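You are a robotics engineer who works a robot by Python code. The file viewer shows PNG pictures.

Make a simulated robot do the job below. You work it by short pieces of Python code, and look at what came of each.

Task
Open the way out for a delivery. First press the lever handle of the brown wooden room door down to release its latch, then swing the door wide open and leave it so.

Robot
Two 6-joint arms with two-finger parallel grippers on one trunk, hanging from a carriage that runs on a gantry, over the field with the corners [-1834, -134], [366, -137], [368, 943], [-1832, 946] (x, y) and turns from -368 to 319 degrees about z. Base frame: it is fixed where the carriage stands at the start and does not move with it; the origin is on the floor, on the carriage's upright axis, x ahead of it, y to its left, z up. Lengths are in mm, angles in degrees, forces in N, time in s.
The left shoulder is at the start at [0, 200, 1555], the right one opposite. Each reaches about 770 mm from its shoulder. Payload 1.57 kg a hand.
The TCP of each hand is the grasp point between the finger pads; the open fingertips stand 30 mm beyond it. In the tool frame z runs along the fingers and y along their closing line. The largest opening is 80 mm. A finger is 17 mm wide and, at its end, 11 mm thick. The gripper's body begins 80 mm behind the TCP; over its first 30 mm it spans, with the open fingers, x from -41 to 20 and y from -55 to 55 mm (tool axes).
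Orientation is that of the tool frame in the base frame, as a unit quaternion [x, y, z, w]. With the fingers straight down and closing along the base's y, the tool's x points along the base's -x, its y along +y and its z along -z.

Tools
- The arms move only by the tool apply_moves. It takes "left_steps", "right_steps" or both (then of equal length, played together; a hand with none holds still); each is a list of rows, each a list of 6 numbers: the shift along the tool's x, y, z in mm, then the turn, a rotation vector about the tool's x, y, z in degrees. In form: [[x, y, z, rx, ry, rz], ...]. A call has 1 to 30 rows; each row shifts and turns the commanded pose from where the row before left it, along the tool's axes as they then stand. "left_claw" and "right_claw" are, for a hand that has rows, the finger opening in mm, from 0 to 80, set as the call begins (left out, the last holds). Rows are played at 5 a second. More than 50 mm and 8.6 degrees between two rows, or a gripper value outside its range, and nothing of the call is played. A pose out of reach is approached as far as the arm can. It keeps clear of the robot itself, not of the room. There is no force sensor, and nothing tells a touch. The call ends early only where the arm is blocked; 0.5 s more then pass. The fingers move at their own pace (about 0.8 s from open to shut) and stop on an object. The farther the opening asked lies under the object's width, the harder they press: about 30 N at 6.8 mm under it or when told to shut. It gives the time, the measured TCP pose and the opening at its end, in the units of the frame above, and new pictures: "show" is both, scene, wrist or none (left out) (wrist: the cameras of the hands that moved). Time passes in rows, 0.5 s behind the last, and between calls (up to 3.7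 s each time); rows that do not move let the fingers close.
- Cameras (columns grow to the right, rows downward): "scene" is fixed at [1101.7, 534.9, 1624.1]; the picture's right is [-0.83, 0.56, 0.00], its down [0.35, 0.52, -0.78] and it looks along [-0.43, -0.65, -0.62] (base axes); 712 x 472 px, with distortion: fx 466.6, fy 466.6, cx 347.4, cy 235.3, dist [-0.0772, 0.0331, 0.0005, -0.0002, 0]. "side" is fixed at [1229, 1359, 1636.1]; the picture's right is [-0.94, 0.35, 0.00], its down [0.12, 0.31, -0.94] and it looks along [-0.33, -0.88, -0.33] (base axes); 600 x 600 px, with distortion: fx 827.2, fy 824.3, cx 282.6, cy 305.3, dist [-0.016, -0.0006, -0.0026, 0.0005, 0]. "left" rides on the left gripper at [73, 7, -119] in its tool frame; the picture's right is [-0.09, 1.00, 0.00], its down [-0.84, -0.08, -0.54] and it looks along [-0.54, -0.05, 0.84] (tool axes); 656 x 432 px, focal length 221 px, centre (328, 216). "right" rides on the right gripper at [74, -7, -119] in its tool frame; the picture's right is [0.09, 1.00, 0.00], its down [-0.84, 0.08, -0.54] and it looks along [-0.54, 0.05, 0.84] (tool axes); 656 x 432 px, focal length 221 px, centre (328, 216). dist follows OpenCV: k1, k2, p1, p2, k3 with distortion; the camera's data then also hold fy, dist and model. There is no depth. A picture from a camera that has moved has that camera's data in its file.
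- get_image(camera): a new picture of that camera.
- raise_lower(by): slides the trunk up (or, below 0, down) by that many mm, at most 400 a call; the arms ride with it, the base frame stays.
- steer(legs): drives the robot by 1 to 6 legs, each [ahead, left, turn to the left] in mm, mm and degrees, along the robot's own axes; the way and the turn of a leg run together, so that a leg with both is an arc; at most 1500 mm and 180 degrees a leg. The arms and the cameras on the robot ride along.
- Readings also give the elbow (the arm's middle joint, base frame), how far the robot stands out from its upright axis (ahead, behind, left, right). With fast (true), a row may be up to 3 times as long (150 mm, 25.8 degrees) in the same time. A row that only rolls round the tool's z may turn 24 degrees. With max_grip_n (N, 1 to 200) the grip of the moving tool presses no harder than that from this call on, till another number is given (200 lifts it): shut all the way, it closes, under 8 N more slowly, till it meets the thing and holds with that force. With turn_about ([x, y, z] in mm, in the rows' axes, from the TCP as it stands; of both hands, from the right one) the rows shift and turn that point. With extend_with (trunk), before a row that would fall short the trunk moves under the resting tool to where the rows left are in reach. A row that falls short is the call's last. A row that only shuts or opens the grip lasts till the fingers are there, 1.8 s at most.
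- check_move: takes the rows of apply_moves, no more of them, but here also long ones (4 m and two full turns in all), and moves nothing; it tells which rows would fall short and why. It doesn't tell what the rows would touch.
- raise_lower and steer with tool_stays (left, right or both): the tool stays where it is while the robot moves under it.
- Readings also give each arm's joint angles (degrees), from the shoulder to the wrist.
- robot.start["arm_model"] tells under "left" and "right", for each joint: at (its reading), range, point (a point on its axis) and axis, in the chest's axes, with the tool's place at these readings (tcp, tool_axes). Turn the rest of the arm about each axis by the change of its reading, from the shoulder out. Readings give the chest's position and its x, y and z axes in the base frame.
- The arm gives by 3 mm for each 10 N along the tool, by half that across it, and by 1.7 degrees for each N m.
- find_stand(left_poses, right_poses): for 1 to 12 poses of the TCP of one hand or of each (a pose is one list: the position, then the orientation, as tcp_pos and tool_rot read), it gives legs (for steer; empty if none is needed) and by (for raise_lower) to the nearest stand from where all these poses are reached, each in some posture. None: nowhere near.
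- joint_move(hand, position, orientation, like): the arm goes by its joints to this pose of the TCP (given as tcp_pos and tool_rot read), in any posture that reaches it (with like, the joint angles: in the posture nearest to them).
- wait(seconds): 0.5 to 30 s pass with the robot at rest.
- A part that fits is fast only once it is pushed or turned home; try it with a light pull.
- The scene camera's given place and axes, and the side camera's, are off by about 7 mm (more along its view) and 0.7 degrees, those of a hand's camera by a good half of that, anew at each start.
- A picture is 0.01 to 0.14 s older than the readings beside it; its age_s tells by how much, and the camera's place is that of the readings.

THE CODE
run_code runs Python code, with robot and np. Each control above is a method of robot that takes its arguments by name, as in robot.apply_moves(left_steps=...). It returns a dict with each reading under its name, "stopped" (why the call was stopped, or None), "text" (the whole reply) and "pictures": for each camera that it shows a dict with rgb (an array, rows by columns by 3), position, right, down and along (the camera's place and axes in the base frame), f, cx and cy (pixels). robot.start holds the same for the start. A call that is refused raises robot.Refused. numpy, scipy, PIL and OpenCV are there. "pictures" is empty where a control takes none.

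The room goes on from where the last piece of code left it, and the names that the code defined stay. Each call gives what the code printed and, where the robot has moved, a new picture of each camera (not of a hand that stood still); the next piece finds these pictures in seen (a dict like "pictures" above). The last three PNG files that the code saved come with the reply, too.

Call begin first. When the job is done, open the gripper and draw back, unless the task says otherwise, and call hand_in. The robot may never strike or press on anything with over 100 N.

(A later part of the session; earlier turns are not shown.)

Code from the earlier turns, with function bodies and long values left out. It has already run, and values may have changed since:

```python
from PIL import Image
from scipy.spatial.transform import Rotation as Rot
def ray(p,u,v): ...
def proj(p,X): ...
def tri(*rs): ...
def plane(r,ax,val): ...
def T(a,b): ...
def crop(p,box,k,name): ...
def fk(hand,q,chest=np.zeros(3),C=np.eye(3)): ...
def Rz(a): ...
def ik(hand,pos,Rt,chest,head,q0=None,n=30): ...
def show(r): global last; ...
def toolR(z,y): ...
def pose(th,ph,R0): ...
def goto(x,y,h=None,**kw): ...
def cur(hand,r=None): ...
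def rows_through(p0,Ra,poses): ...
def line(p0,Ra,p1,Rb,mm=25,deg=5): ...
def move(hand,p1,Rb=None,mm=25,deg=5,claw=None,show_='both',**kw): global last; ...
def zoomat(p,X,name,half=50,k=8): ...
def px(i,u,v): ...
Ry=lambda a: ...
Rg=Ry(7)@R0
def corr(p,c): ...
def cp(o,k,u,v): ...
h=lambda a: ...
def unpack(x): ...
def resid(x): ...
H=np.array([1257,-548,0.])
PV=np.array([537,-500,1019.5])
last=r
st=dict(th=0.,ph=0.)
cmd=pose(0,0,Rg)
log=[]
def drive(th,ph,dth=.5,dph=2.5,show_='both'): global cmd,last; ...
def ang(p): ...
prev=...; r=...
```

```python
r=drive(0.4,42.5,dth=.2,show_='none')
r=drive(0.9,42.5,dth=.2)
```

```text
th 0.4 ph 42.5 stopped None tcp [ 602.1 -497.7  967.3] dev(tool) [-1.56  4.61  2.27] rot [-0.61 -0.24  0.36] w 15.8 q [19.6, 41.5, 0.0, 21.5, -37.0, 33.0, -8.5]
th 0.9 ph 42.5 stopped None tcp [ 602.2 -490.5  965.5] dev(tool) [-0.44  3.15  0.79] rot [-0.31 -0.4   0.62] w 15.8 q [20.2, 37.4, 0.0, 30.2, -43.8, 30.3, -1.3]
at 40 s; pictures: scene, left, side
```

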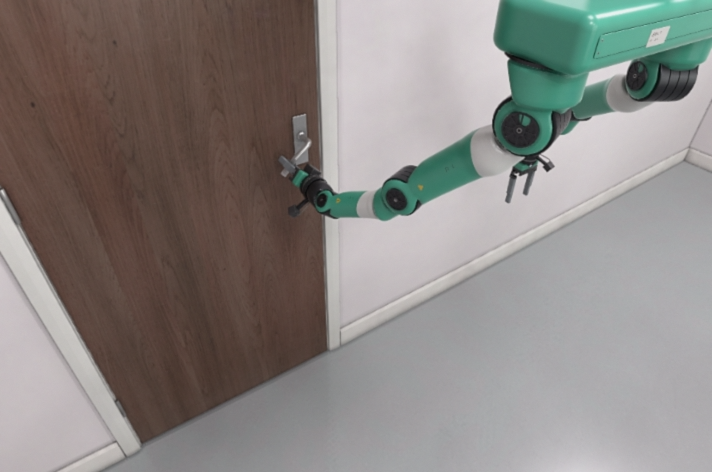

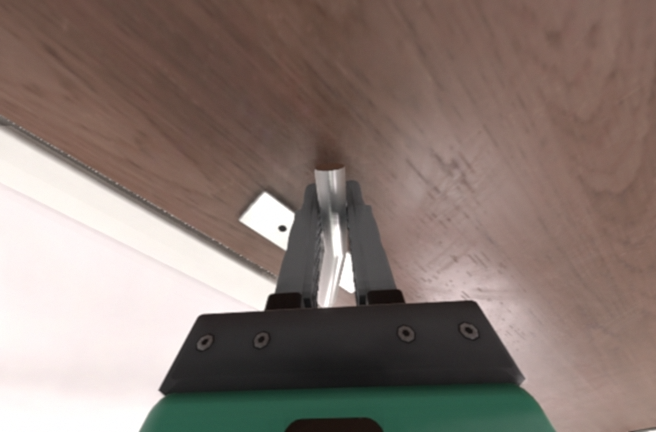

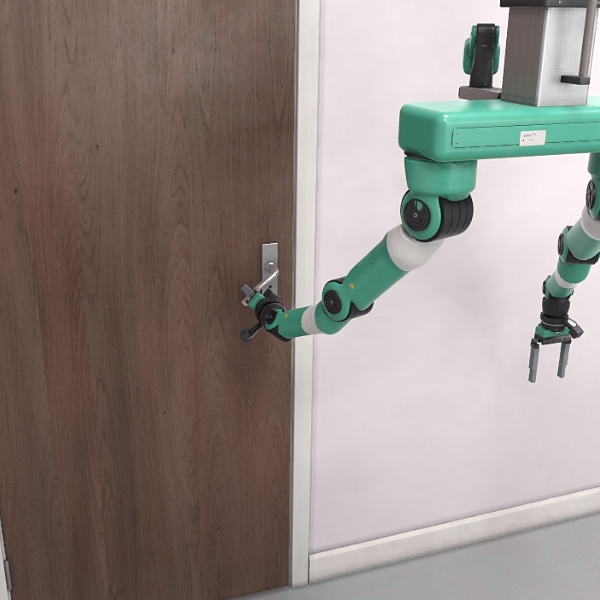

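```python
r=drive(2.5,42,dth=.3,show_='none')
if not r['stopped'] and np.linalg.norm(cur('left')[0]-cmd[0])<6:
    r=drive(6,42,dth=.4,show_='none')
    if not r['stopped']: r=drive(6,0,dph=3)
```

```text
th 2.5 ph 42 stopped None tcp [ 605.1 -473.7  966.9] dev(tool) [-0.66  4.18  2.21] rot [-0.02 -0.09  0.3 ] w 15.8 q [22.2, 31.2, 0.0, 42.6, -57.8, 28.7, 13.1]
th 6 ph 42 stopped None tcp [ 610.2 -432.9  967.2] dev(tool) [-1.39  3.79  1.14] rot [-0.27  0.09  0.23] w 15.8 q [27.2, 22.5, 0.0, 57.9, -75.1, 33.7, 31.1]
th 6 ph 0 stopped None tcp [ 628.9 -432.8 1020.9] dev(tool) [-0.81  0.81 -0.91] rot [-0.   -0.01 -0.8 ] w 15.8 q [29.9, 22.5, 0.0, 71.3, -95.4, 35.4, 14.4]
at 47 s; pictures: scene, left, side
```

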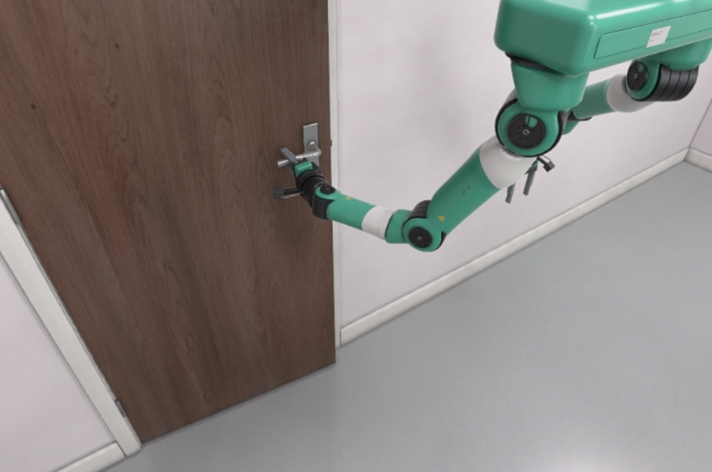

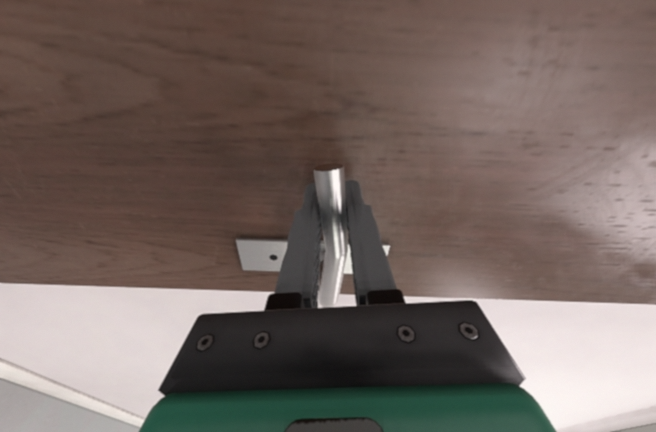

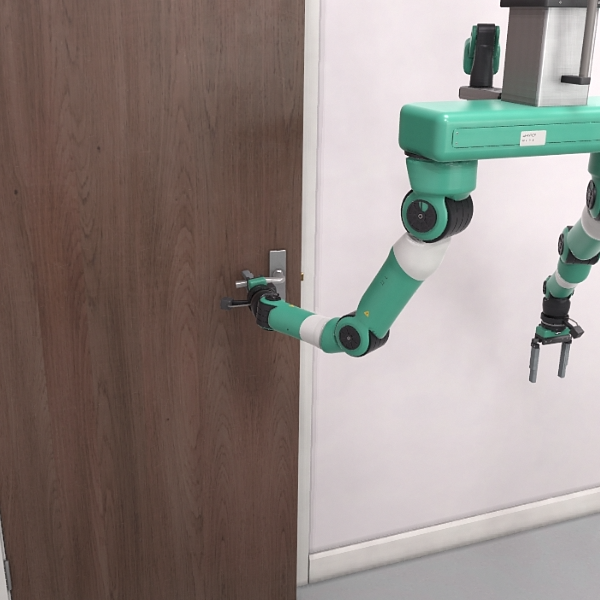

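```python
r=drive(12,0,dth=.6,show_='none')
if not r['stopped'] and np.linalg.norm(cur('left')[0]-cmd[0])<5: r=drive(20,0,dth=.6)
for ch in([360,280,1305],[360,340,1305],[360,400,1305]):
    q=np.array(r['left_joint angles'])
    for th in(20,25,30,35,40,45,50):
        q,e=ik('left',*pose(th,0,Rg),ch,-90.7,q0=q);print(ch,th,q,round(e,1))
```

```text
th 12 ph 0 stopped None tcp [ 645.  -367.4 1020.4] dev(tool) [-0.22  0.38 -1.41] rot [-0.08  0.11 -0.66] w 15.8 q [40.1, 16.3, 0.0, 80.9, -95.5, 51.7, 16.8]
th 20 ph 0 stopped None tcp [ 675.  -285.2 1019.9] dev(tool) [-0.77 -0.19  0.1 ] rot [-0.12 -0.09 -0.72] w 15.8 q [55.8, 15.1, 0.0, 82.6, -91.9, 75.3, 15.7]
[360, 280, 1305] 20 [ 29.5   26.57   0.    64.51 -90.95  48.82   8.44] 0.0
[360, 280, 1305] 25 [ 38.1   23.8    0.    69.14 -91.54  62.44  10.33] 0.0
[360, 280, 1305] 30 [ 46.95  24.43   0.    68.11 -90.62  76.28   9.62] 0.0
[360, 280, 1305] 35 [ 55.26  28.51   0.    61.17 -90.    89.57   6.68] 0.0
[360, 280, 1305] 40 [ 62.42  37.07   0.    45.54 -91.53 101.63  -0.54] 0.0
[360, 280, 1305] 45 [ 68.47  52.91   0.    14.41 -99.5  109.   -17.48] 9.3
[360, 280, 1305] 50 [  73.95   55.51    0.     14.41 -104.02  113.25  -17.21] 37.8
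[360, 340, 1305] 20 [ 25.86  44.31   0.    31.11 -75.94  46.97 -13.15] 0.0
[360, 340, 1305] 25 [ 33.33  37.23   0.    45.23 -85.25  57.95  -1.9 ] 0.0
[360, 340, 1305] 30 [ 41.24  36.25   0.    47.09 -87.66  70.69  -0.05] 0.0
[360, 340, 1305] 35 [ 48.97  40.23   0.    39.38 -88.78  83.39  -3.46] 0.0
[360, 340, 1305] 40 [ 55.99  52.44   0.    14.41 -92.23  93.88 -16.24] 4.7
[360, 340, 1305] 45 [ 62.33  54.24   0.    14.41 -96.97 100.35 -15.36] 24.3
[360, 340, 1305] 50 [  67.95   56.39    0.     14.41 -101.28  105.16  -14.96] 50.0
[360, 400, 1305] 20 [ 21.46  55.21   0.    14.41 -69.56  39.26 -21.48] 32.3
[360, 400, 1305] 25 [ 28.72  53.79   0.    14.41 -75.08  52.61 -19.19] 18.0
[360, 400, 1305] 30 [ 36.16  53.24   0.    14.41 -80.59  64.81 -17.14] 12.8
[360, 400, 1305] 35 [ 43.39  53.46   0.    14.41 -85.79  75.35 -15.48] 15.6
[360, 400, 1305] 40 [ 50.23  54.32   0.    14.41 -90.61  84.14 -14.23] 25.7
[360, 400, 1305] 45 [ 56.55  55.67   0.    14.41 -95.03  91.2  -13.37] 42.5
[360, 400, 1305] 50 [ 62.24  57.41   0.    14.41 -99.1   96.57 -12.92] 65.5
at 53 s; pictures: scene, left, side
```

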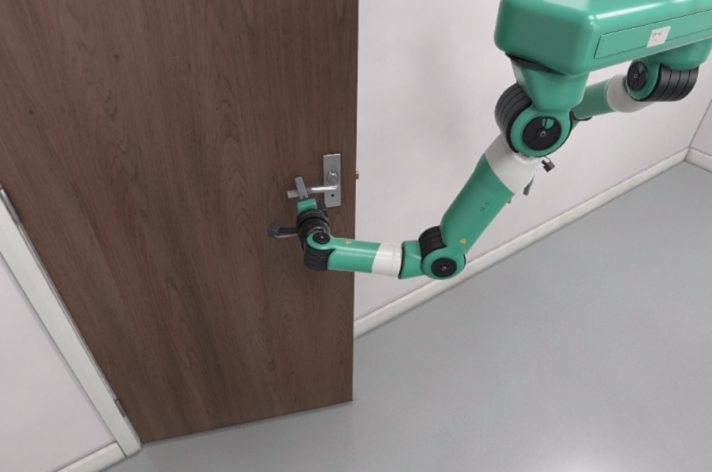

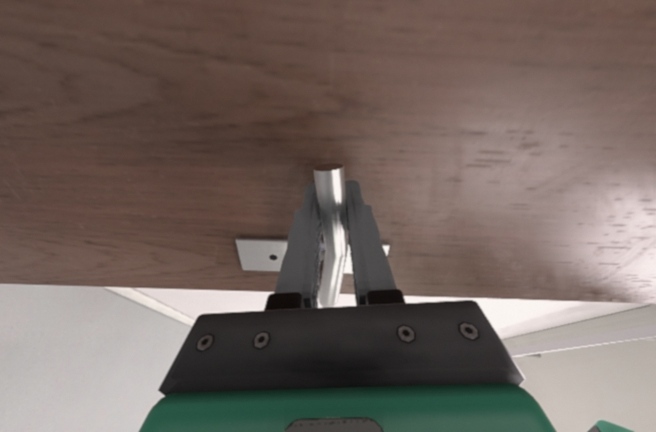

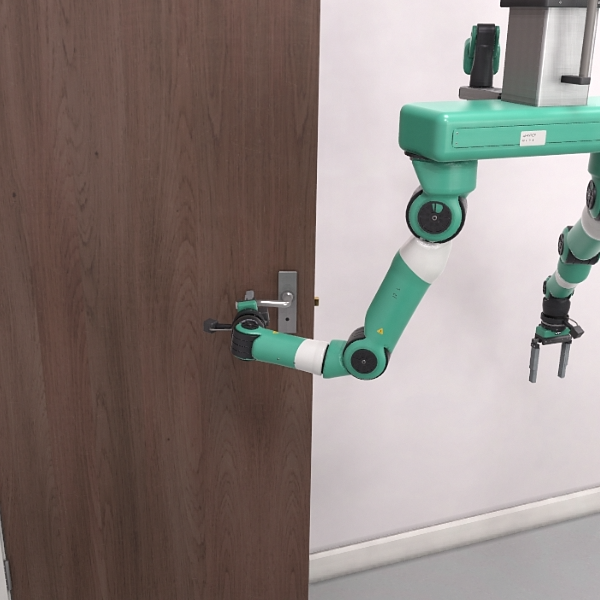

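```python
r=goto(358,275,tool_stays='left');last=r;print(r['stopped'],r['left_tcp_pos'],r['robot x, y, heading'],r['left_joint angles'],cur('left')[0]-cmd[0])
r=robot.raise_lower(by=-70,tool_stays='left');show(r);print(cur('left')[0]-cmd[0])
```

```text
None [678.2, -280.4, 1020.7] [358.1, 281.9, -90.5] [30.0, 25.9, 0.0, 65.4, -90.8, 49.1, 9.4] [2.43 4.97 0.7 ]
stopped: None
clock: 58.5
left_tcp_pos: [678.0, -280.7, 1020.7]
left_tool_rot: [0.704, -0.072, -0.17, 0.686]
left_grip_width: 15.8
left_joint angles: [30.0, 26.4, 0.0, 81.7, -105.2, 51.6, 31.5]
left_elbow: [638.8, 138.9, 980.5]
right_tcp_pos: [-43.0, -94.6, 681.7]
right_tool_rot: [0.711, 0.703, 0.001, 0.0]
right_grip_width: 79.9
right_joint angles: [27.6, 49.6, 0.0, 6.4, 0.0, -56.0, -27.6]
right_elbow: [39.6, 60.4, 1063.5]
trunk travel left (down, up): [-235.0, 401.0]
robot x, y, heading: [358.0, 281.9, -90.6]
stands out: [589.0, 94.0, 461.0, 453.0]
chest position: [357.9, 281.1, 1235.8]
chest axes: [[-0.0114, -0.9999, 0.0001], [0.9999, -0.0114, 0.0003], [-0.0003, 0.0001, 1.0]]
[2.23 4.67 0.7 ]
at 59 s; pictures: scene, right, left, side
```

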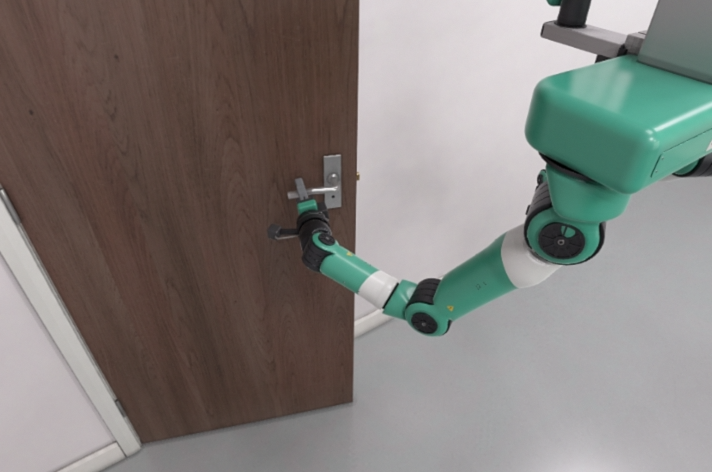

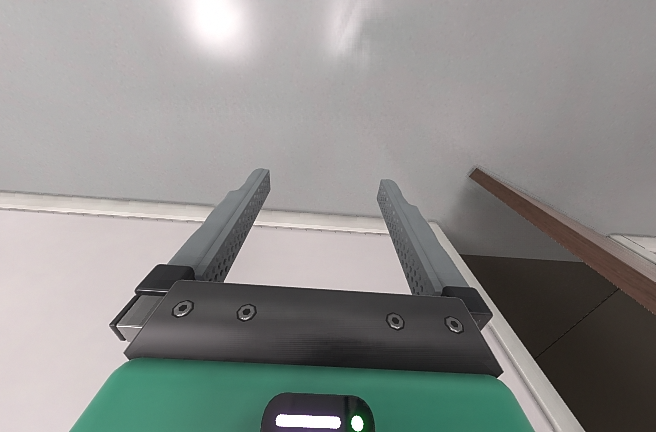

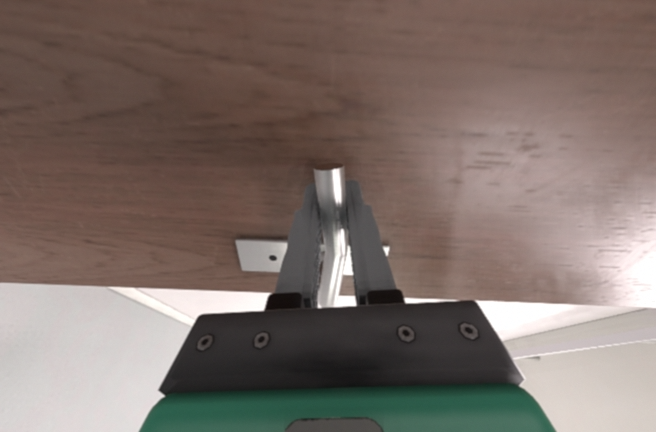

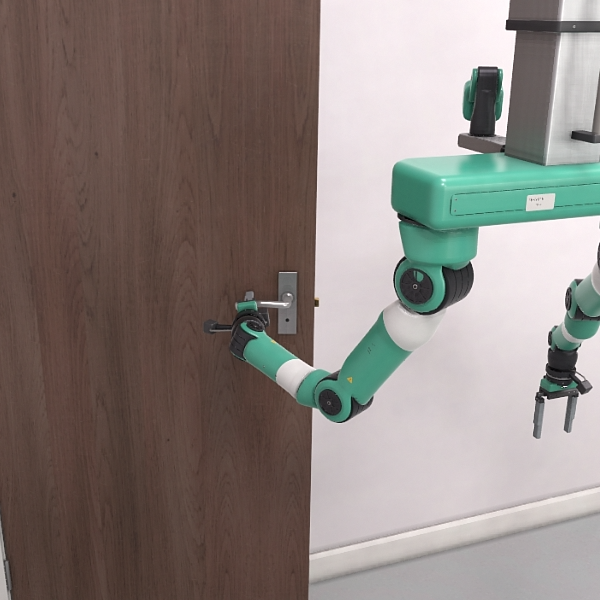

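```python
cmd=cur('left');st['th']=20.45
q=np.array(last['left_joint angles']);ch=last['chest position']
for th in(30,35,40,42):
    p,R_=pose(th,0,Rg);q,e=ik('left',p,R_,ch,-90.65,q0=q);q2,e2=ik('left',p-R_[:,2]*65,R_,ch,-90.65,q0=q);print(th,q,round(e,1),q2,round(e2,1))
r=drive(30,0,dth=.7,show_='none')
if not r['stopped'] and np.linalg.norm(cur('left')[0]-cmd[0])<5: r=drive(40,0,dth=.6)
```

```text
30 [ 46.98  25.57   0.    82.97 -94.42  77.06  26.05] 0.0 [ 56.44  23.58   0.    86.3  -91.43  86.05  26.93] 0.0
35 [ 55.24  29.01   0.    77.06 -90.11  89.61  23.07] 0.0 [ 64.23  29.99   0.    75.34 -87.72  98.28  22.49] 0.0
40 [ 62.35  35.55   0.    65.26 -87.77 101.5   18.04] 0.0 [ 70.34  40.12   0.    56.61 -87.6  109.56  14.15] 0.0
42 [ 64.82  39.29   0.    58.21 -87.83 106.03  14.81] 0.0 [ 72.33  46.21   0.    44.56 -89.66 113.69   7.85] 0.0
th 30 ph 0 stopped None tcp [ 728.  -188.8 1020.3] dev(tool) [-1.75  0.09  1.42] rot [-0.41  0.07 -0.45] w 15.8 q [46.9, 25.2, 0.0, 83.1, -94.0, 76.9, 26.2]
th 40 ph 0 stopped None tcp [ 799.1 -101.5 1019.7] dev(tool) [-1.73 -0.51  0.29] rot [-0.6  -0.47 -0.19] w 15.4 q [62.3, 35.3, 0.0, 65.1, -87.2, 101.7, 18.1]
at 66 s; pictures: scene, left, side
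```

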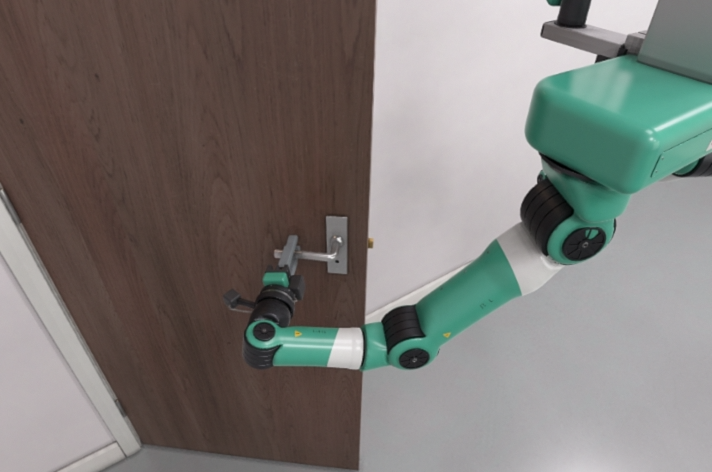

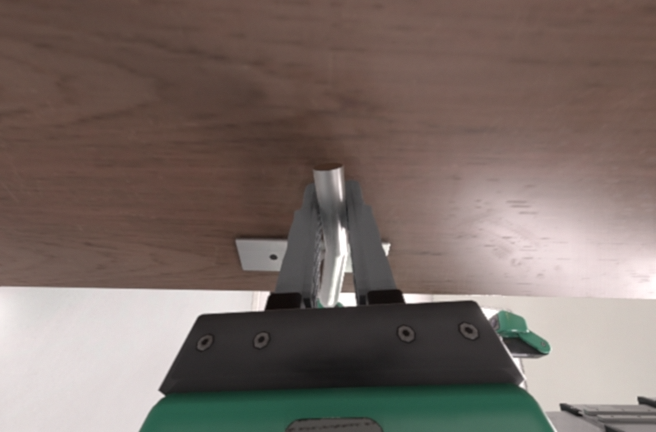

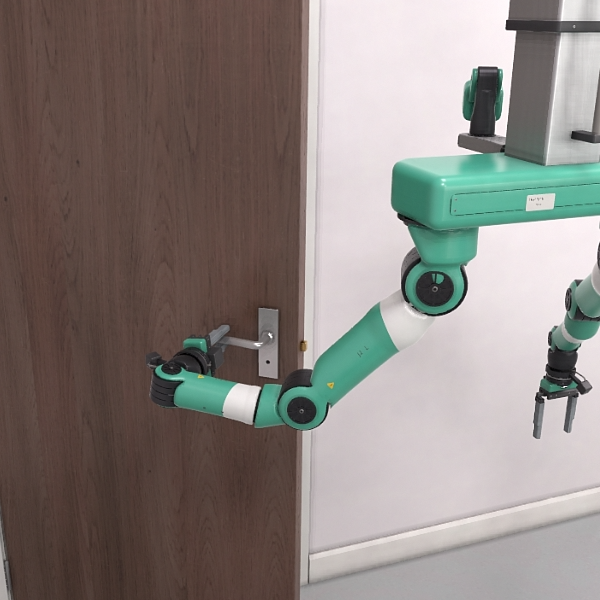

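```python
r=robot.apply_moves(left_steps=[[0]*6],left_claw=60,show='wrist');last=r;a=r['pictures']['left']['rgb']
robot.wait(seconds=2);b=robot.get_image(camera='left')['pictures']['left']['rgb']
Image.fromarray(np.vstack([a,b])).save('a.png')
p,R_=cur('left');r=move('left',p-R_[:,2]*62,mm=10)
```

```text
left stopped None t 70.7 tcp [837.8, -55.4, 1019.9] rot err [0. 0. 0.] w 60.2 q [70.0, 39.2, 0.0, 57.7, -87.2, 109.1, 14.0] chest [357.6, 281.3, 1235.8]
at 71 s; pictures: scene, left, side, a.png
```

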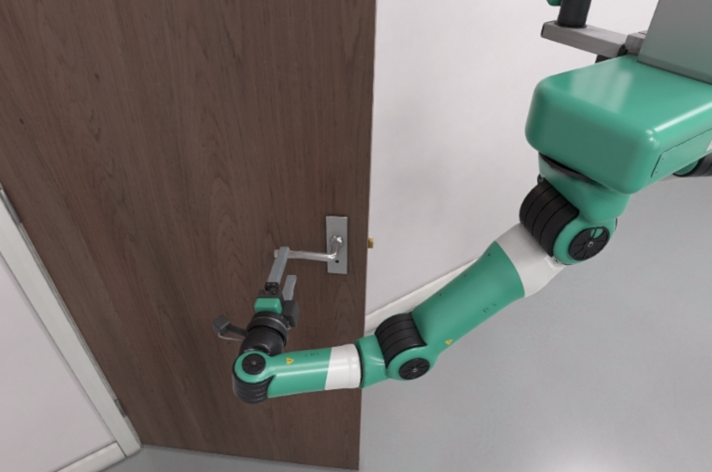

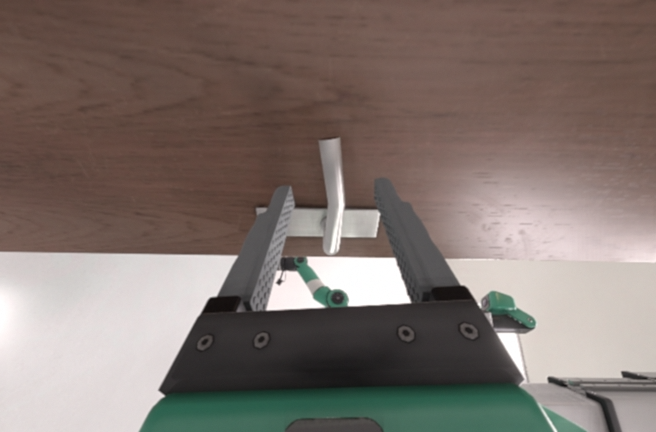

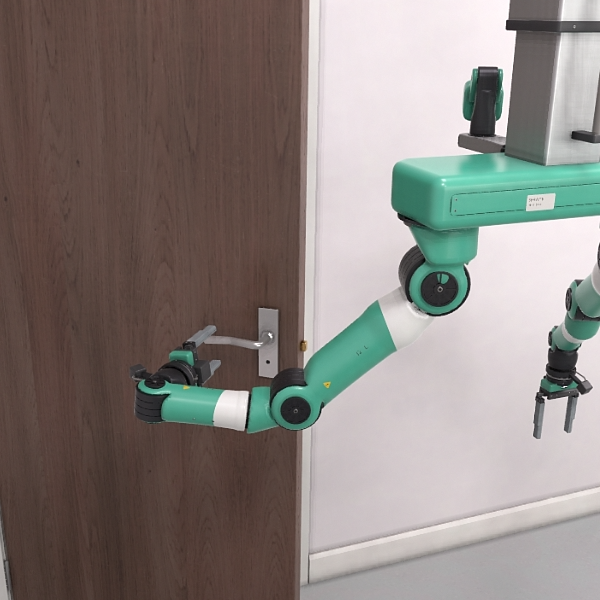

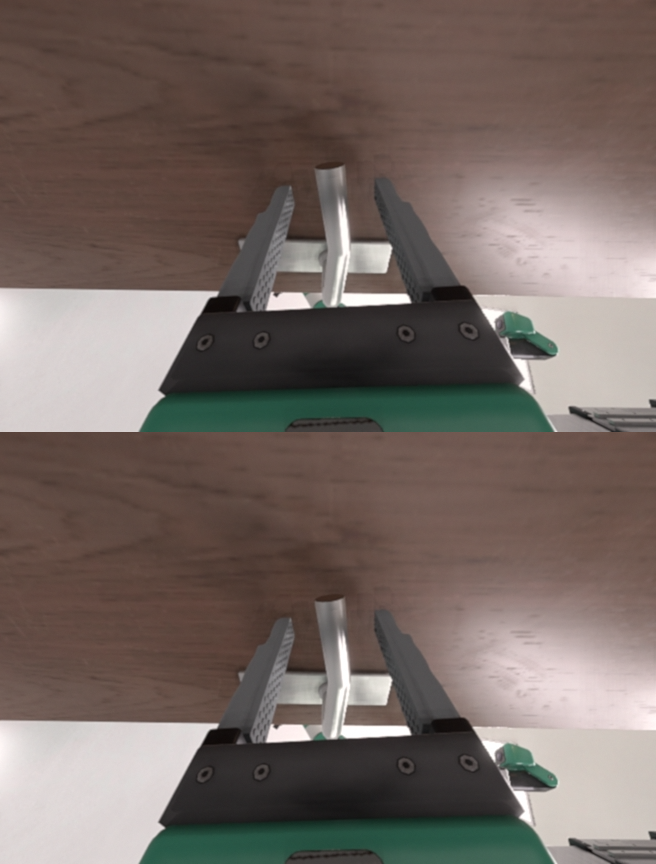

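```python
r=robot.steer(legs=[[-320,0,0],[0,-400,0]]);last=r;print(r['stopped'],r['robot x, y, heading'],r['left_tcp_pos'])
ch=np.array(r['chest position']);C=np.array(r['chest axes']).T
qf=[20,0,0,75,0,-50,0]
p,R_,_=fk('left',qf,ch,C);print(p)
r=robot.joint_move(hand='left',position=p.tolist(),orientation=Rot.from_matrix(R_).as_quat().tolist(),like=qf);show(r)
```

```text
None [-32.0, 602.8, -90.9] [446.3, 268.4, 1019.0]
[279.24 273.27 636.29]
stopped: None
clock: 79.1
left_tcp_pos: [279.6, 274.3, 636.1]
left_tool_rot: [0.565, 0.796, -0.126, 0.176]
left_grip_width: 60.2
left_joint angles: [20.0, 0.0, 0.0, 75.0, 0.1, -50.0, 0.0]
left_elbow: [175.1, 570.6, 930.7]
right_tcp_pos: [-437.2, 226.4, 681.4]
right_tool_rot: [0.711, 0.703, 0.001, 0.0]
right_grip_width: 79.9
right_joint angles: [27.6, 49.5, 0.0, 6.6, 0.0, -56.1, -27.6]
right_elbow: [-353.3, 384.0, 1065.1]
trunk travel left (down, up): [-236.0, 400.0]
robot x, y, heading: [-32.5, 602.8, -90.8]
stands out: [429.0, 94.0, 363.0, 453.0]
chest position: [-35.4, 602.9, 1236.3]
chest axes: [[-0.0113, -0.9999, 0.0], [0.9999, -0.0113, 0.0], [0.0, 0.0, 1.0]]
at 79 s; pictures: scene, right, left, side
```

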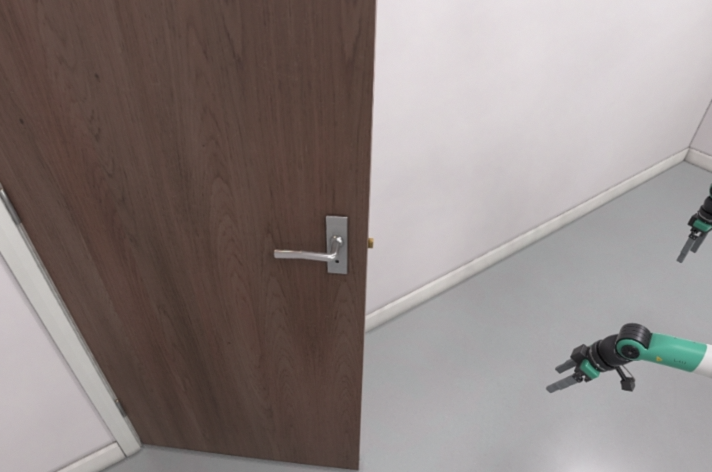

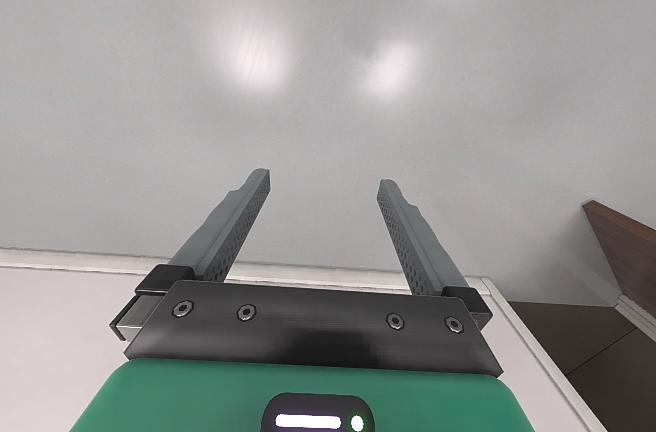

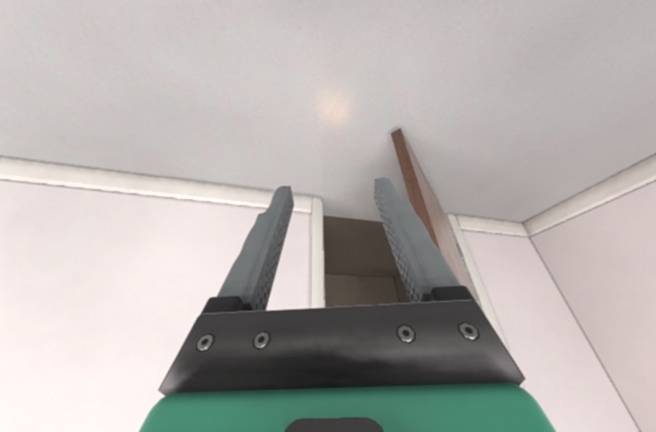

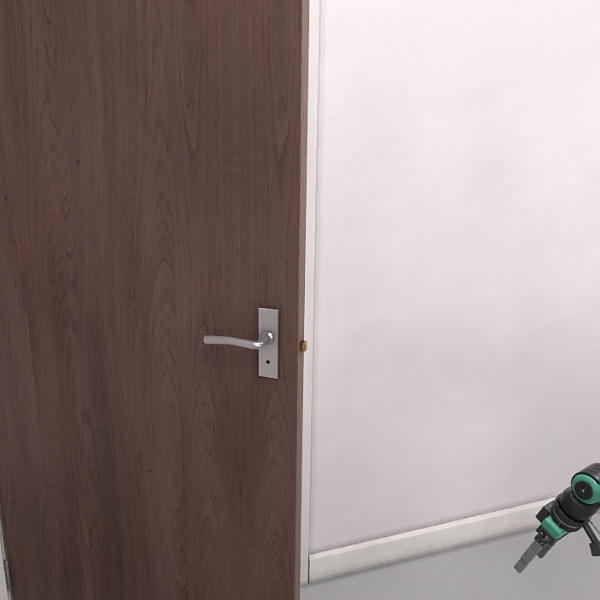

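```python
r=goto(-130,380,45);last=r;print(r['stopped'],r['robot x, y, heading'],r['right_tcp_pos'],r['left_tcp_pos'],r['stands out'])
Gb=np.array([621,-644,1020.])
def poseb(th,Rb,back=0,Gx=None):
    Gx=Gb if Gx is None else Gx
    Rd=Rz(-th);R_=Rd@Rb;return H+Rd@(Gx-H)-R_[:,2]*back,R_
for ysg in(1,-1):
    Rb=Ry(7)@toolR([0,1,0],[0,0,ysg])
    qs=ik('right',*poseb(40,Rb,70),[130,-70,1236],45,n=14);print(ysg,qs)
    for q in qs:
        if q[5]<0:continue
        for ch,ths in [([130,-70,1236],[40,50,58]),([300,200,1236],[58,66,75]),([358,420,1236],[75,82,90,93])]:
            for th in ths:
                q,e=ik('right',*poseb(th,Rb),ch,45,q0=q);print('  ',ch,th,q,round(e,1))
```

```text
None [-133.6, 383.3, 44.4] [418.2, 364.6, 681.4] [-123.5, 837.3, 638.0] [429.0, 94.0, 364.0, 453.0]
1 [array([  87.62,   14.6 ,    0.  ,  100.27,  -88.9 ,   92.37, -148.11])]
   [130, -70, 1236] 40 [  75.75   15.33    0.     99.18  -93.87   81.59 -148.21] 0.0
   [130, -70, 1236] 50 [  54.59   14.55    0.    100.33 -109.71   53.97 -141.65] 0.0
   [130, -70, 1236] 58 [  40.07   22.36    0.     88.2  -124.48   33.51 -133.52] 0.0
   [300, 200, 1236] 58 [  93.99   10.79    0.    105.74  -94.06   81.94 -146.18] 0.0
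   [300, 200, 1236] 66 [  75.64    9.35    0.    107.72 -107.9    58.98 -140.92] 0.0
   [300, 200, 1236] 75 [  57.48   17.03    0.     96.6  -127.62   35.63 -129.52] 0.0
   [358, 420, 1236] 75 [  91.22   28.59    0.     77.69  -98.75   62.47 -154.57] 0.0
   [358, 420, 1236] 82 [  79.51   32.3     0.     71.11 -104.2    44.18 -153.56] 0.0
   [358, 420, 1236] 90 [  68.59   46.01    0.     44.88  -92.03   23.6  -170.79] 0.0
   [358, 420, 1236] 93 [  65.05   52.25    0.     35.54  -91.38   16.3  -172.  ] 13.0
-1 [array([ 87.62,  14.62,   0.  , 100.23, -88.9 ,  92.37,  31.88])]
   [130, -70, 1236] 40 [ 75.75  15.36   0.    99.14 -93.86  81.59  31.78] 0.0
   [130, -70, 1236] 50 [  54.6    14.57    0.    100.3  -109.7    53.98   38.33] 0.0
   [130, -70, 1236] 58 [  40.09   22.37    0.     88.18 -124.46   33.52   46.46] 0.0
   [300, 200, 1236] 58 [ 93.99  10.82   0.   105.71 -94.05  81.94  33.81] 0.0
   [300, 200, 1236] 66 [  75.66    9.37    0.    107.7  -107.89   58.99   39.07] 0.0
   [300, 200, 1236] 75 [  57.5    17.05    0.     96.59 -127.6    35.65   50.46] 0.0
   [358, 420, 1236] 75 [ 91.23  28.61   0.    77.65 -98.74  62.48  25.41] 0.0
   [358, 420, 1236] 82 [  79.52   32.32    0.     71.08 -104.18   44.19   26.41] 0.0
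   [358, 420, 1236] 90 [ 68.61  46.03   0.    44.84 -91.98  23.62   9.17] 0.0
   [358, 420, 1236] 93 [ 65.27  60.58   0.    14.37 -50.42  22.25 -34.9 ] 3.9
at 86 s; pictures: scene, right, left, side
```

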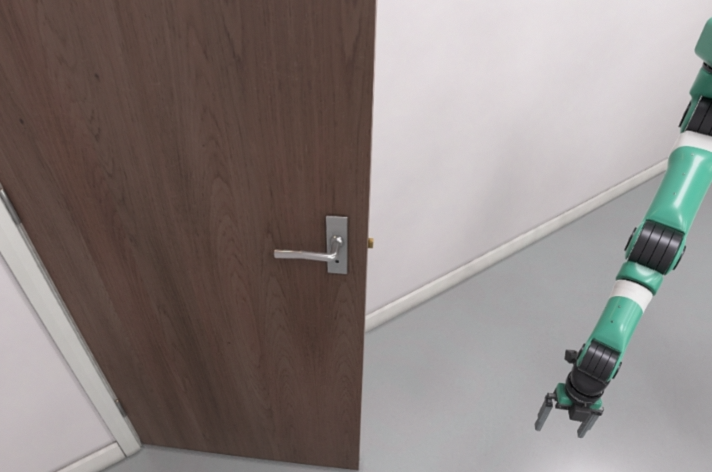

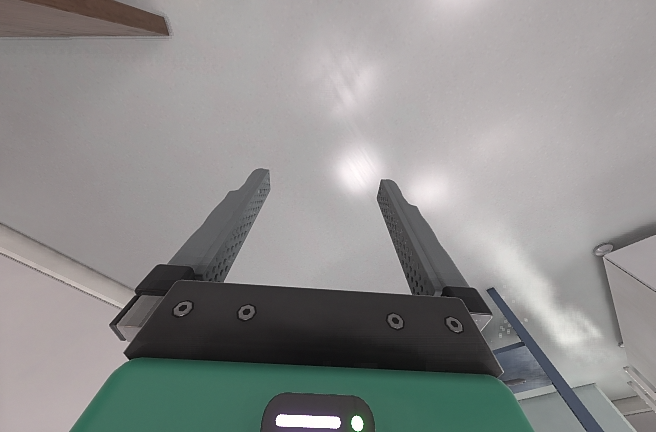

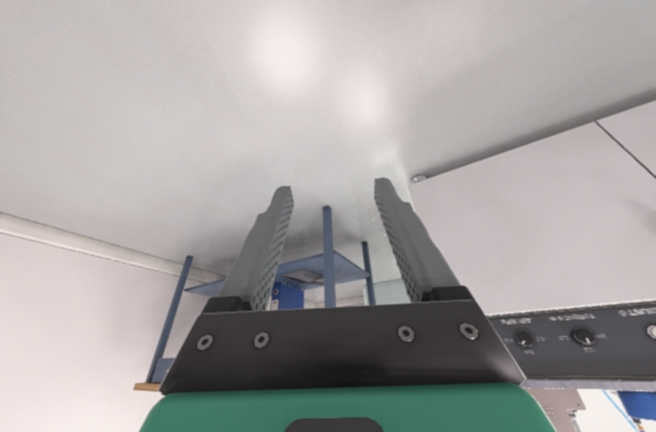

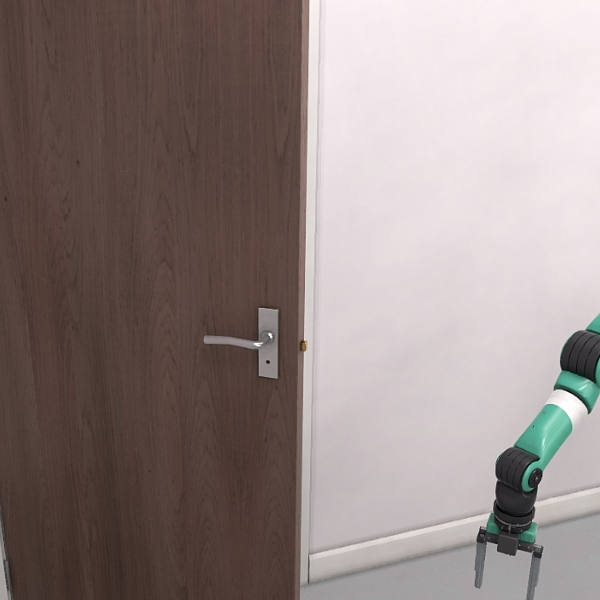

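```python
for q in[(418,180),(655,98),(327,207),(189,257)]:print(q,plane(ray(seen['left'],*q),2,0))
print(plane(ray(seen['right'],603,248),2,0),tri(ray(seen['right'],603,248),ray(seen['left'],418,179)))
```

```text
(418, 180) [-170.23 1679.54    0.  ]
(655, 98) [-963.5  1684.18    0.  ]
(327, 207) [ 321.99 1636.79    0.  ]
(189, 257) [1615.67 1640.84    0.  ]
[-180.91 1679.97    0.  ] (array([-171.6 , 1655.68,   13.29]), [np.float64(0.7896275255921841), np.float64(0.7896275255923956)])
at 86 s; pictures: none, as the robot has not moved
```

```python
r=goto(-230,380);last=r
Rb=Ry(7)@toolR([0,1,0],[0,0,-1])
Rv=Rz(-70)@Rb
tgt=np.array([400,200,1020.])
qs=ik('right',tgt,Rv,r['chest position'],r['robot x, y, heading'][2],n=15);print(qs)
q=[x for x in qs if x[4]<0 and x[5]>0][0]
r=robot.joint_move(hand='right',position=tgt.tolist(),orientation=Rot.from_matrix(Rv).as_quat().tolist(),like=q.tolist());last=r;print(r['stopped'],r['right_tcp_pos'],r['right_joint angles'])
r=goto(-230,-60);show(r)
```

```text
[array([  66.69,    7.99,    0.  ,  109.76,   62.64,  -48.87, -134.81]), array([  66.68,    7.99,    0.  ,  109.75, -117.36,   48.85,   45.18])]
Traceback (most recent call last):
  File "code25", line 8, in <module>
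    r=robot.joint_move(hand='right',position=tgt.tolist(),orientation=Rot.from_matrix(Rv).as_quat().tolist(),like=q.tolist());last=r;print(r['stopped'],r['right_tcp_pos'],r['right_joint angles'])
Refused: it found no way there; nothing moved
at 88 s; pictures: scene, right, left, side
```

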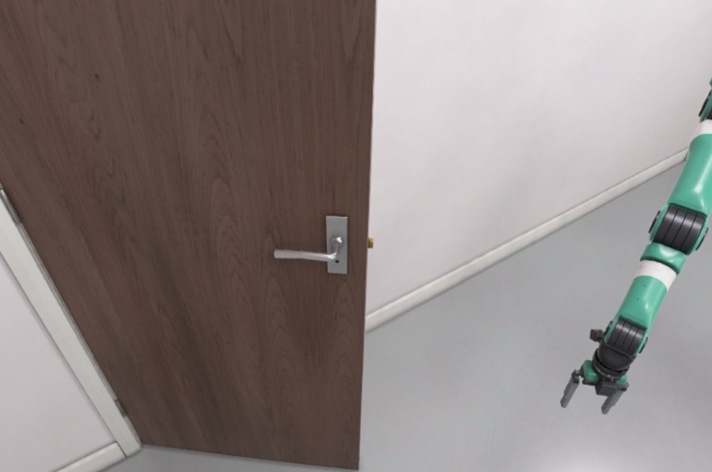

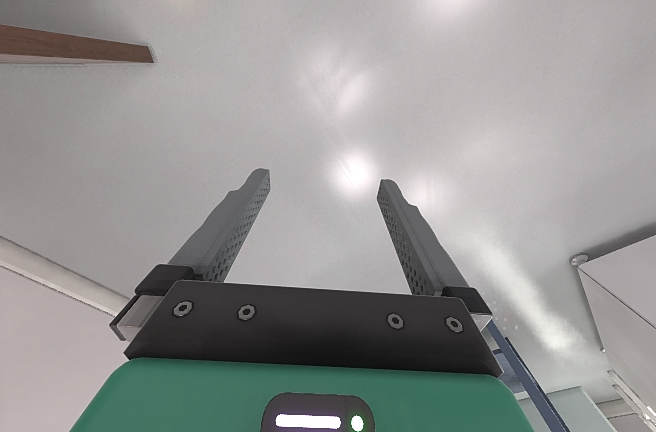

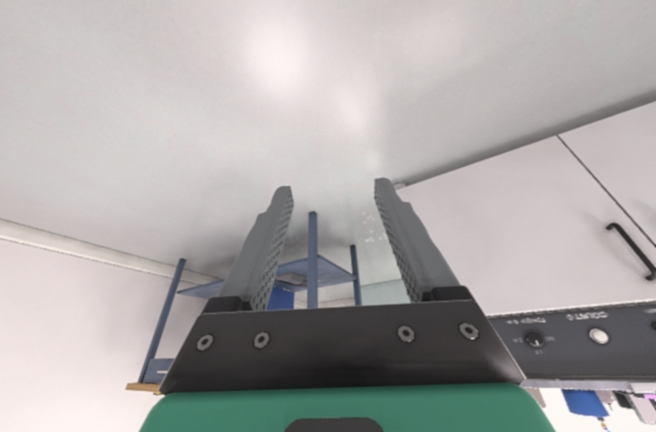

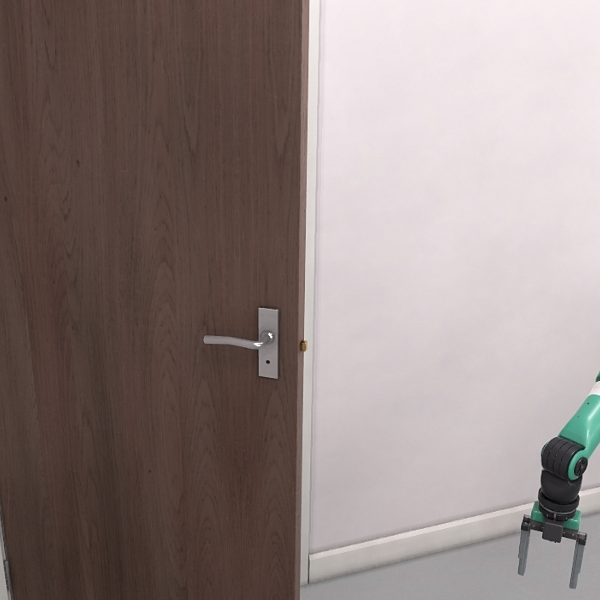

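```python
qa=np.array(last['right_joint angles']);ch=np.array(last['chest position']);C=np.array(last['chest axes']).T
for f in(1/3,2/3,1):
    qi=qa+(q-qa)*f
    if f<1:p,R_,_=fk('right',qi,ch,C)
    else:p,R_=tgt,Rv
    print(qi,p)
    r=robot.joint_move(hand='right',position=p.tolist(),orientation=Rot.from_matrix(R_).as_quat().tolist(),like=qi.tolist());last=r;print(r['stopped'],r['right_tcp_pos'],r['right_joint angles'])
show(r)
```

```text
[ 40.63  35.6    0.    40.98 -39.12 -21.12  -3.34] [527.6  227.82 811.49]
None [528.3, 228.0, 811.1] [40.6, 35.8, 0.0, 40.2, -40.0, -20.7, -2.5]
[ 53.65  21.79   0.    75.37 -78.24  13.87  20.92] [ 508.78  194.57 1000.77]
None [508.7, 194.8, 1001.1] [53.7, 21.7, 0.0, 75.4, -78.2, 13.9, 20.9]
[  66.68    7.99    0.    109.75 -117.36   48.85   45.18] [ 400.  200. 1020.]
None [399.9, 200.0, 1019.4] [66.8, 7.8, 0.0, 109.6, -117.0, 48.6, 44.5]
stopped: None
clock: 93.2
left_tcp_pos: [-220.4, 833.8, 636.7]
left_tool_rot: [-0.522, 0.825, 0.115, 0.183]
left_grip_width: 60.2
left_joint angles: [20.0, 0.1, 0.0, 74.8, 0.1, -49.9, 0.0]
left_elbow: [-352.9, 551.8, 934.3]
right_tcp_pos: [399.9, 200.0, 1019.4]
right_tool_rot: [-0.553, 0.44, -0.371, 0.603]
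right_grip_width: 79.9
right_joint angles: [66.8, 7.8, 0.0, 109.6, -117.0, 48.6, 44.5]
right_elbow: [-19.8, 207.6, 940.3]
trunk travel left (down, up): [-236.0, 400.0]
robot x, y, heading: [-229.0, 374.2, 44.7]
stands out: [359.0, 94.0, 363.0, 599.0]
chest position: [-228.9, 376.7, 1235.7]
chest axes: [[0.7105, 0.7037, 0.0], [-0.7037, 0.7105, 0.0], [0.0, 0.0, 1.0]]
at 93 s; pictures: scene, right, side
```

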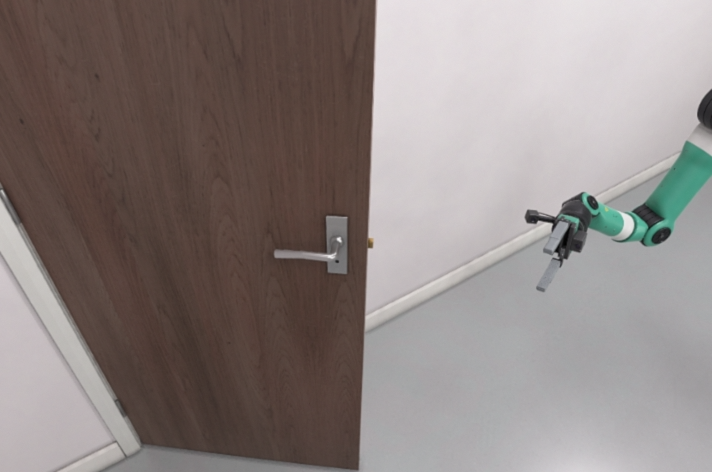

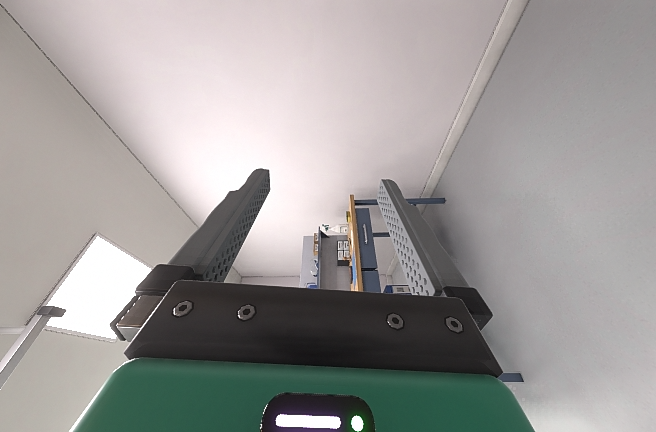

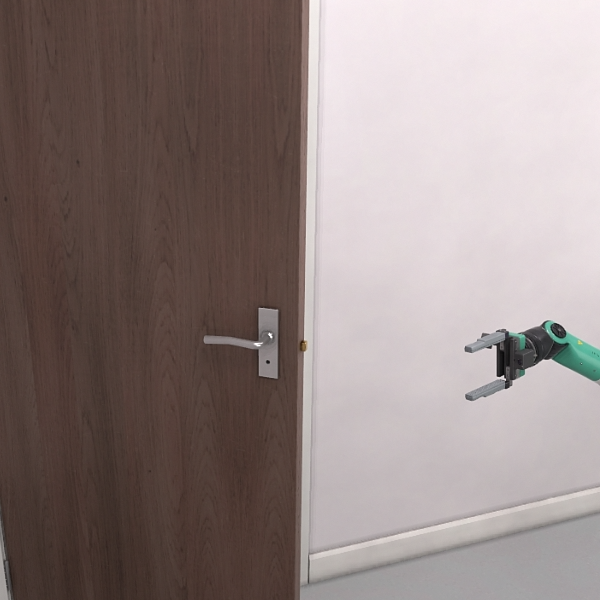

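```python
r=goto(-230,-80);last=r;print(r['stopped'],r['right_tcp_pos'],r['robot x, y, heading'])
vr=[robot.get_image(camera='right')['pictures']['right']]
r=goto(-90,-80);show(r)
vr.append(robot.get_image(camera='right')['pictures']['right'])
Image.fromarray(vr[0]['rgb']).save('a.png')
print(proj(vr[1],poseb(40,Rb)[0]))
```

```text
None [396.0, -249.3, 1019.6] [-232.7, -73.6, 44.7]
stopped: None
clock: 97.8
left_tcp_pos: [-81.4, 377.7, 637.0]
left_tool_rot: [-0.522, 0.825, 0.115, 0.183]
left_grip_width: 60.2
left_joint angles: [20.0, 0.1, 0.0, 74.8, 0.1, -49.9, 0.0]
left_elbow: [-219.3, 95.8, 934.0]
right_tcp_pos: [537.2, -254.9, 1019.5]
right_tool_rot: [-0.553, 0.439, -0.371, 0.603]
right_grip_width: 79.9
right_joint angles: [66.9, 7.8, 0.0, 109.6, -116.9, 48.7, 44.5]
right_elbow: [117.6, -247.0, 940.2]
trunk travel left (down, up): [-236.0, 400.0]
robot x, y, heading: [-89.3, -76.5, 44.8]
stands out: [359.0, 94.0, 363.0, 599.0]
chest position: [-90.4, -77.8, 1236.3]
chest axes: [[0.7106, 0.7036, 0.0003], [-0.7036, 0.7106, -0.0003], [-0.0004, 0.0, 1.0]]
[[327.84 126.81]]
at 98 s; pictures: scene, right, left, side, a.png
```

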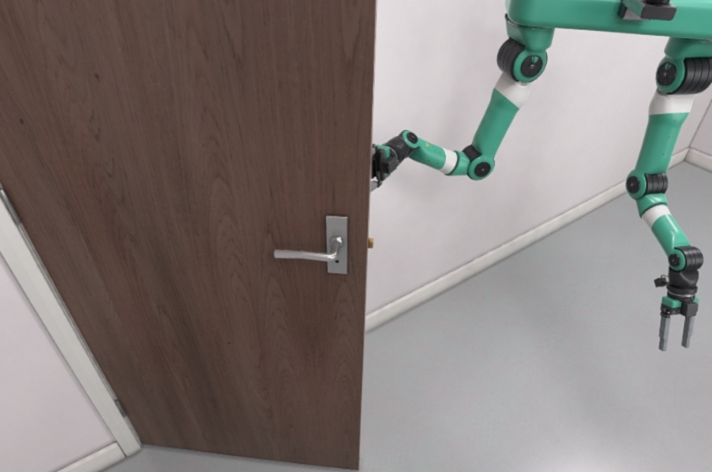

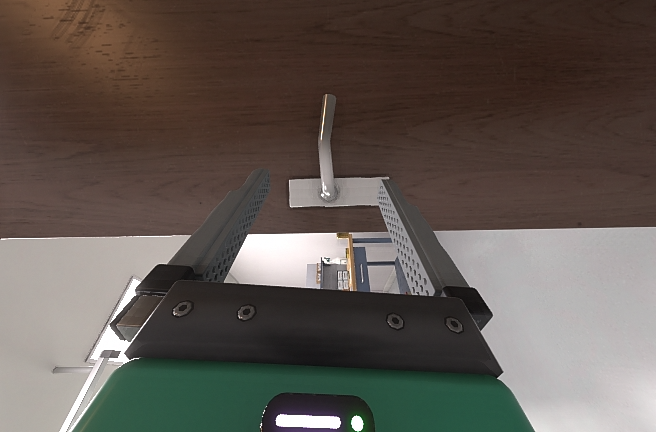

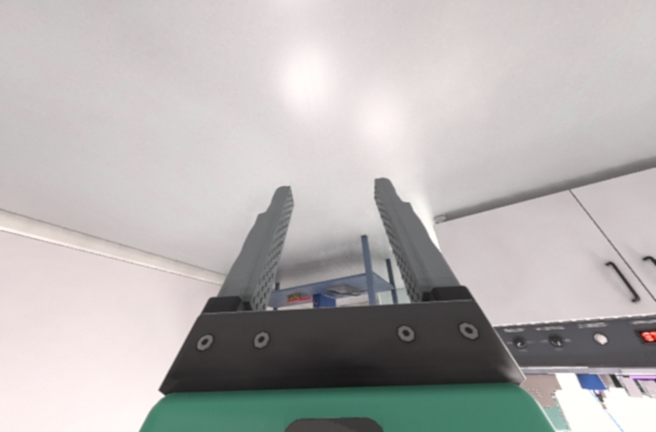

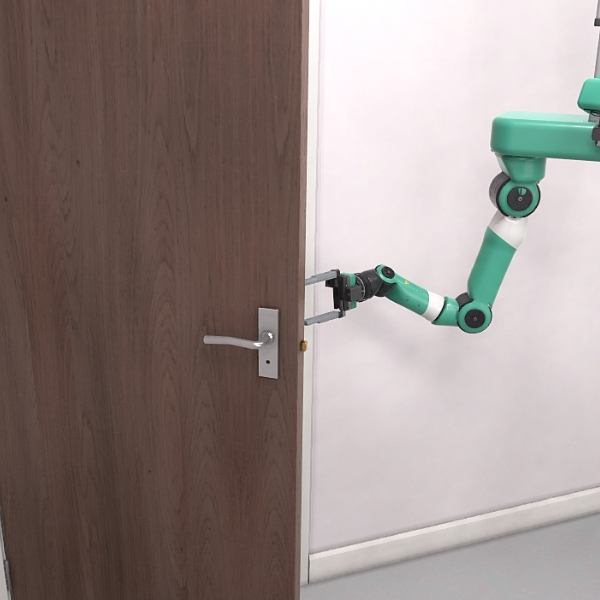

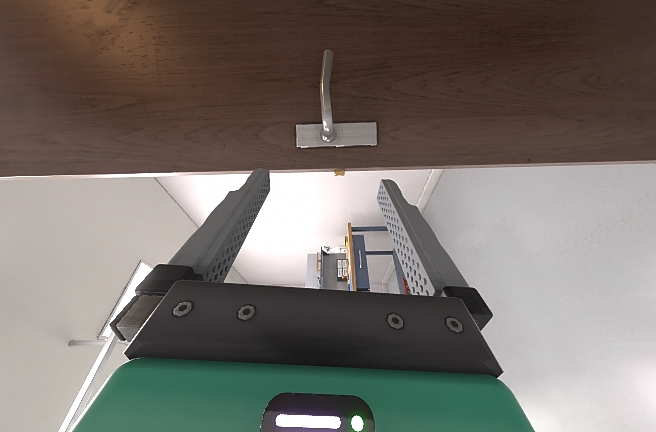

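```python
def todoor(X,th): return H+Rz(th)@(X-H)
for nm,a,b in [('tip',(328,51),(329,95.5)),('kink',(325,87),(324.5,143)),('elbow',(328,134),(328.5,194)),('plate T hinge',(295.5,124.5),(288.5,179.5)),('plate T latch',(296,148),(289,207)),('plate B hinge',(377,122),(389,177.5)),('bolt',(339.5,173),(343,235))]:
    X,e=tri(ray(vr[0],*a),ray(vr[1],*b));print(nm,X,todoor(X,40.1),np.array(e))
crop(vr[0],(280,35,400,185),6,'a.png');crop(vr[1],(280,80,400,230),6,'b.png')
```

```text
tip [ 749.59 -231.61 1017.28] [ 665.08 -632.83 1017.28] [0.42 0.42]
kink [ 694.83 -198.64 1023.9 ] [ 601.95 -642.87 1023.9 ] [0.78 0.78]
elbow [ 674.61 -126.16 1020.9 ] [ 539.8  -600.46 1020.9 ] [0.63 0.63]
plate T hinge [ 702.74 -130.38 1082.15] [ 564.03 -585.57 1082.15] [0.42 0.42]
plate T latch [ 675.04  -97.74 1083.85] [ 521.82 -578.44 1083.85] [0.63 0.63]
plate B hinge [ 701.74 -130.82  928.3 ] [ 563.55 -586.54  928.3 ] [0.95 0.95]
bolt [648.52 -54.38 999.29] [ 473.61 -562.36  999.29] [0.21 0.21]
at 98 s; pictures: a.png, b.png
```

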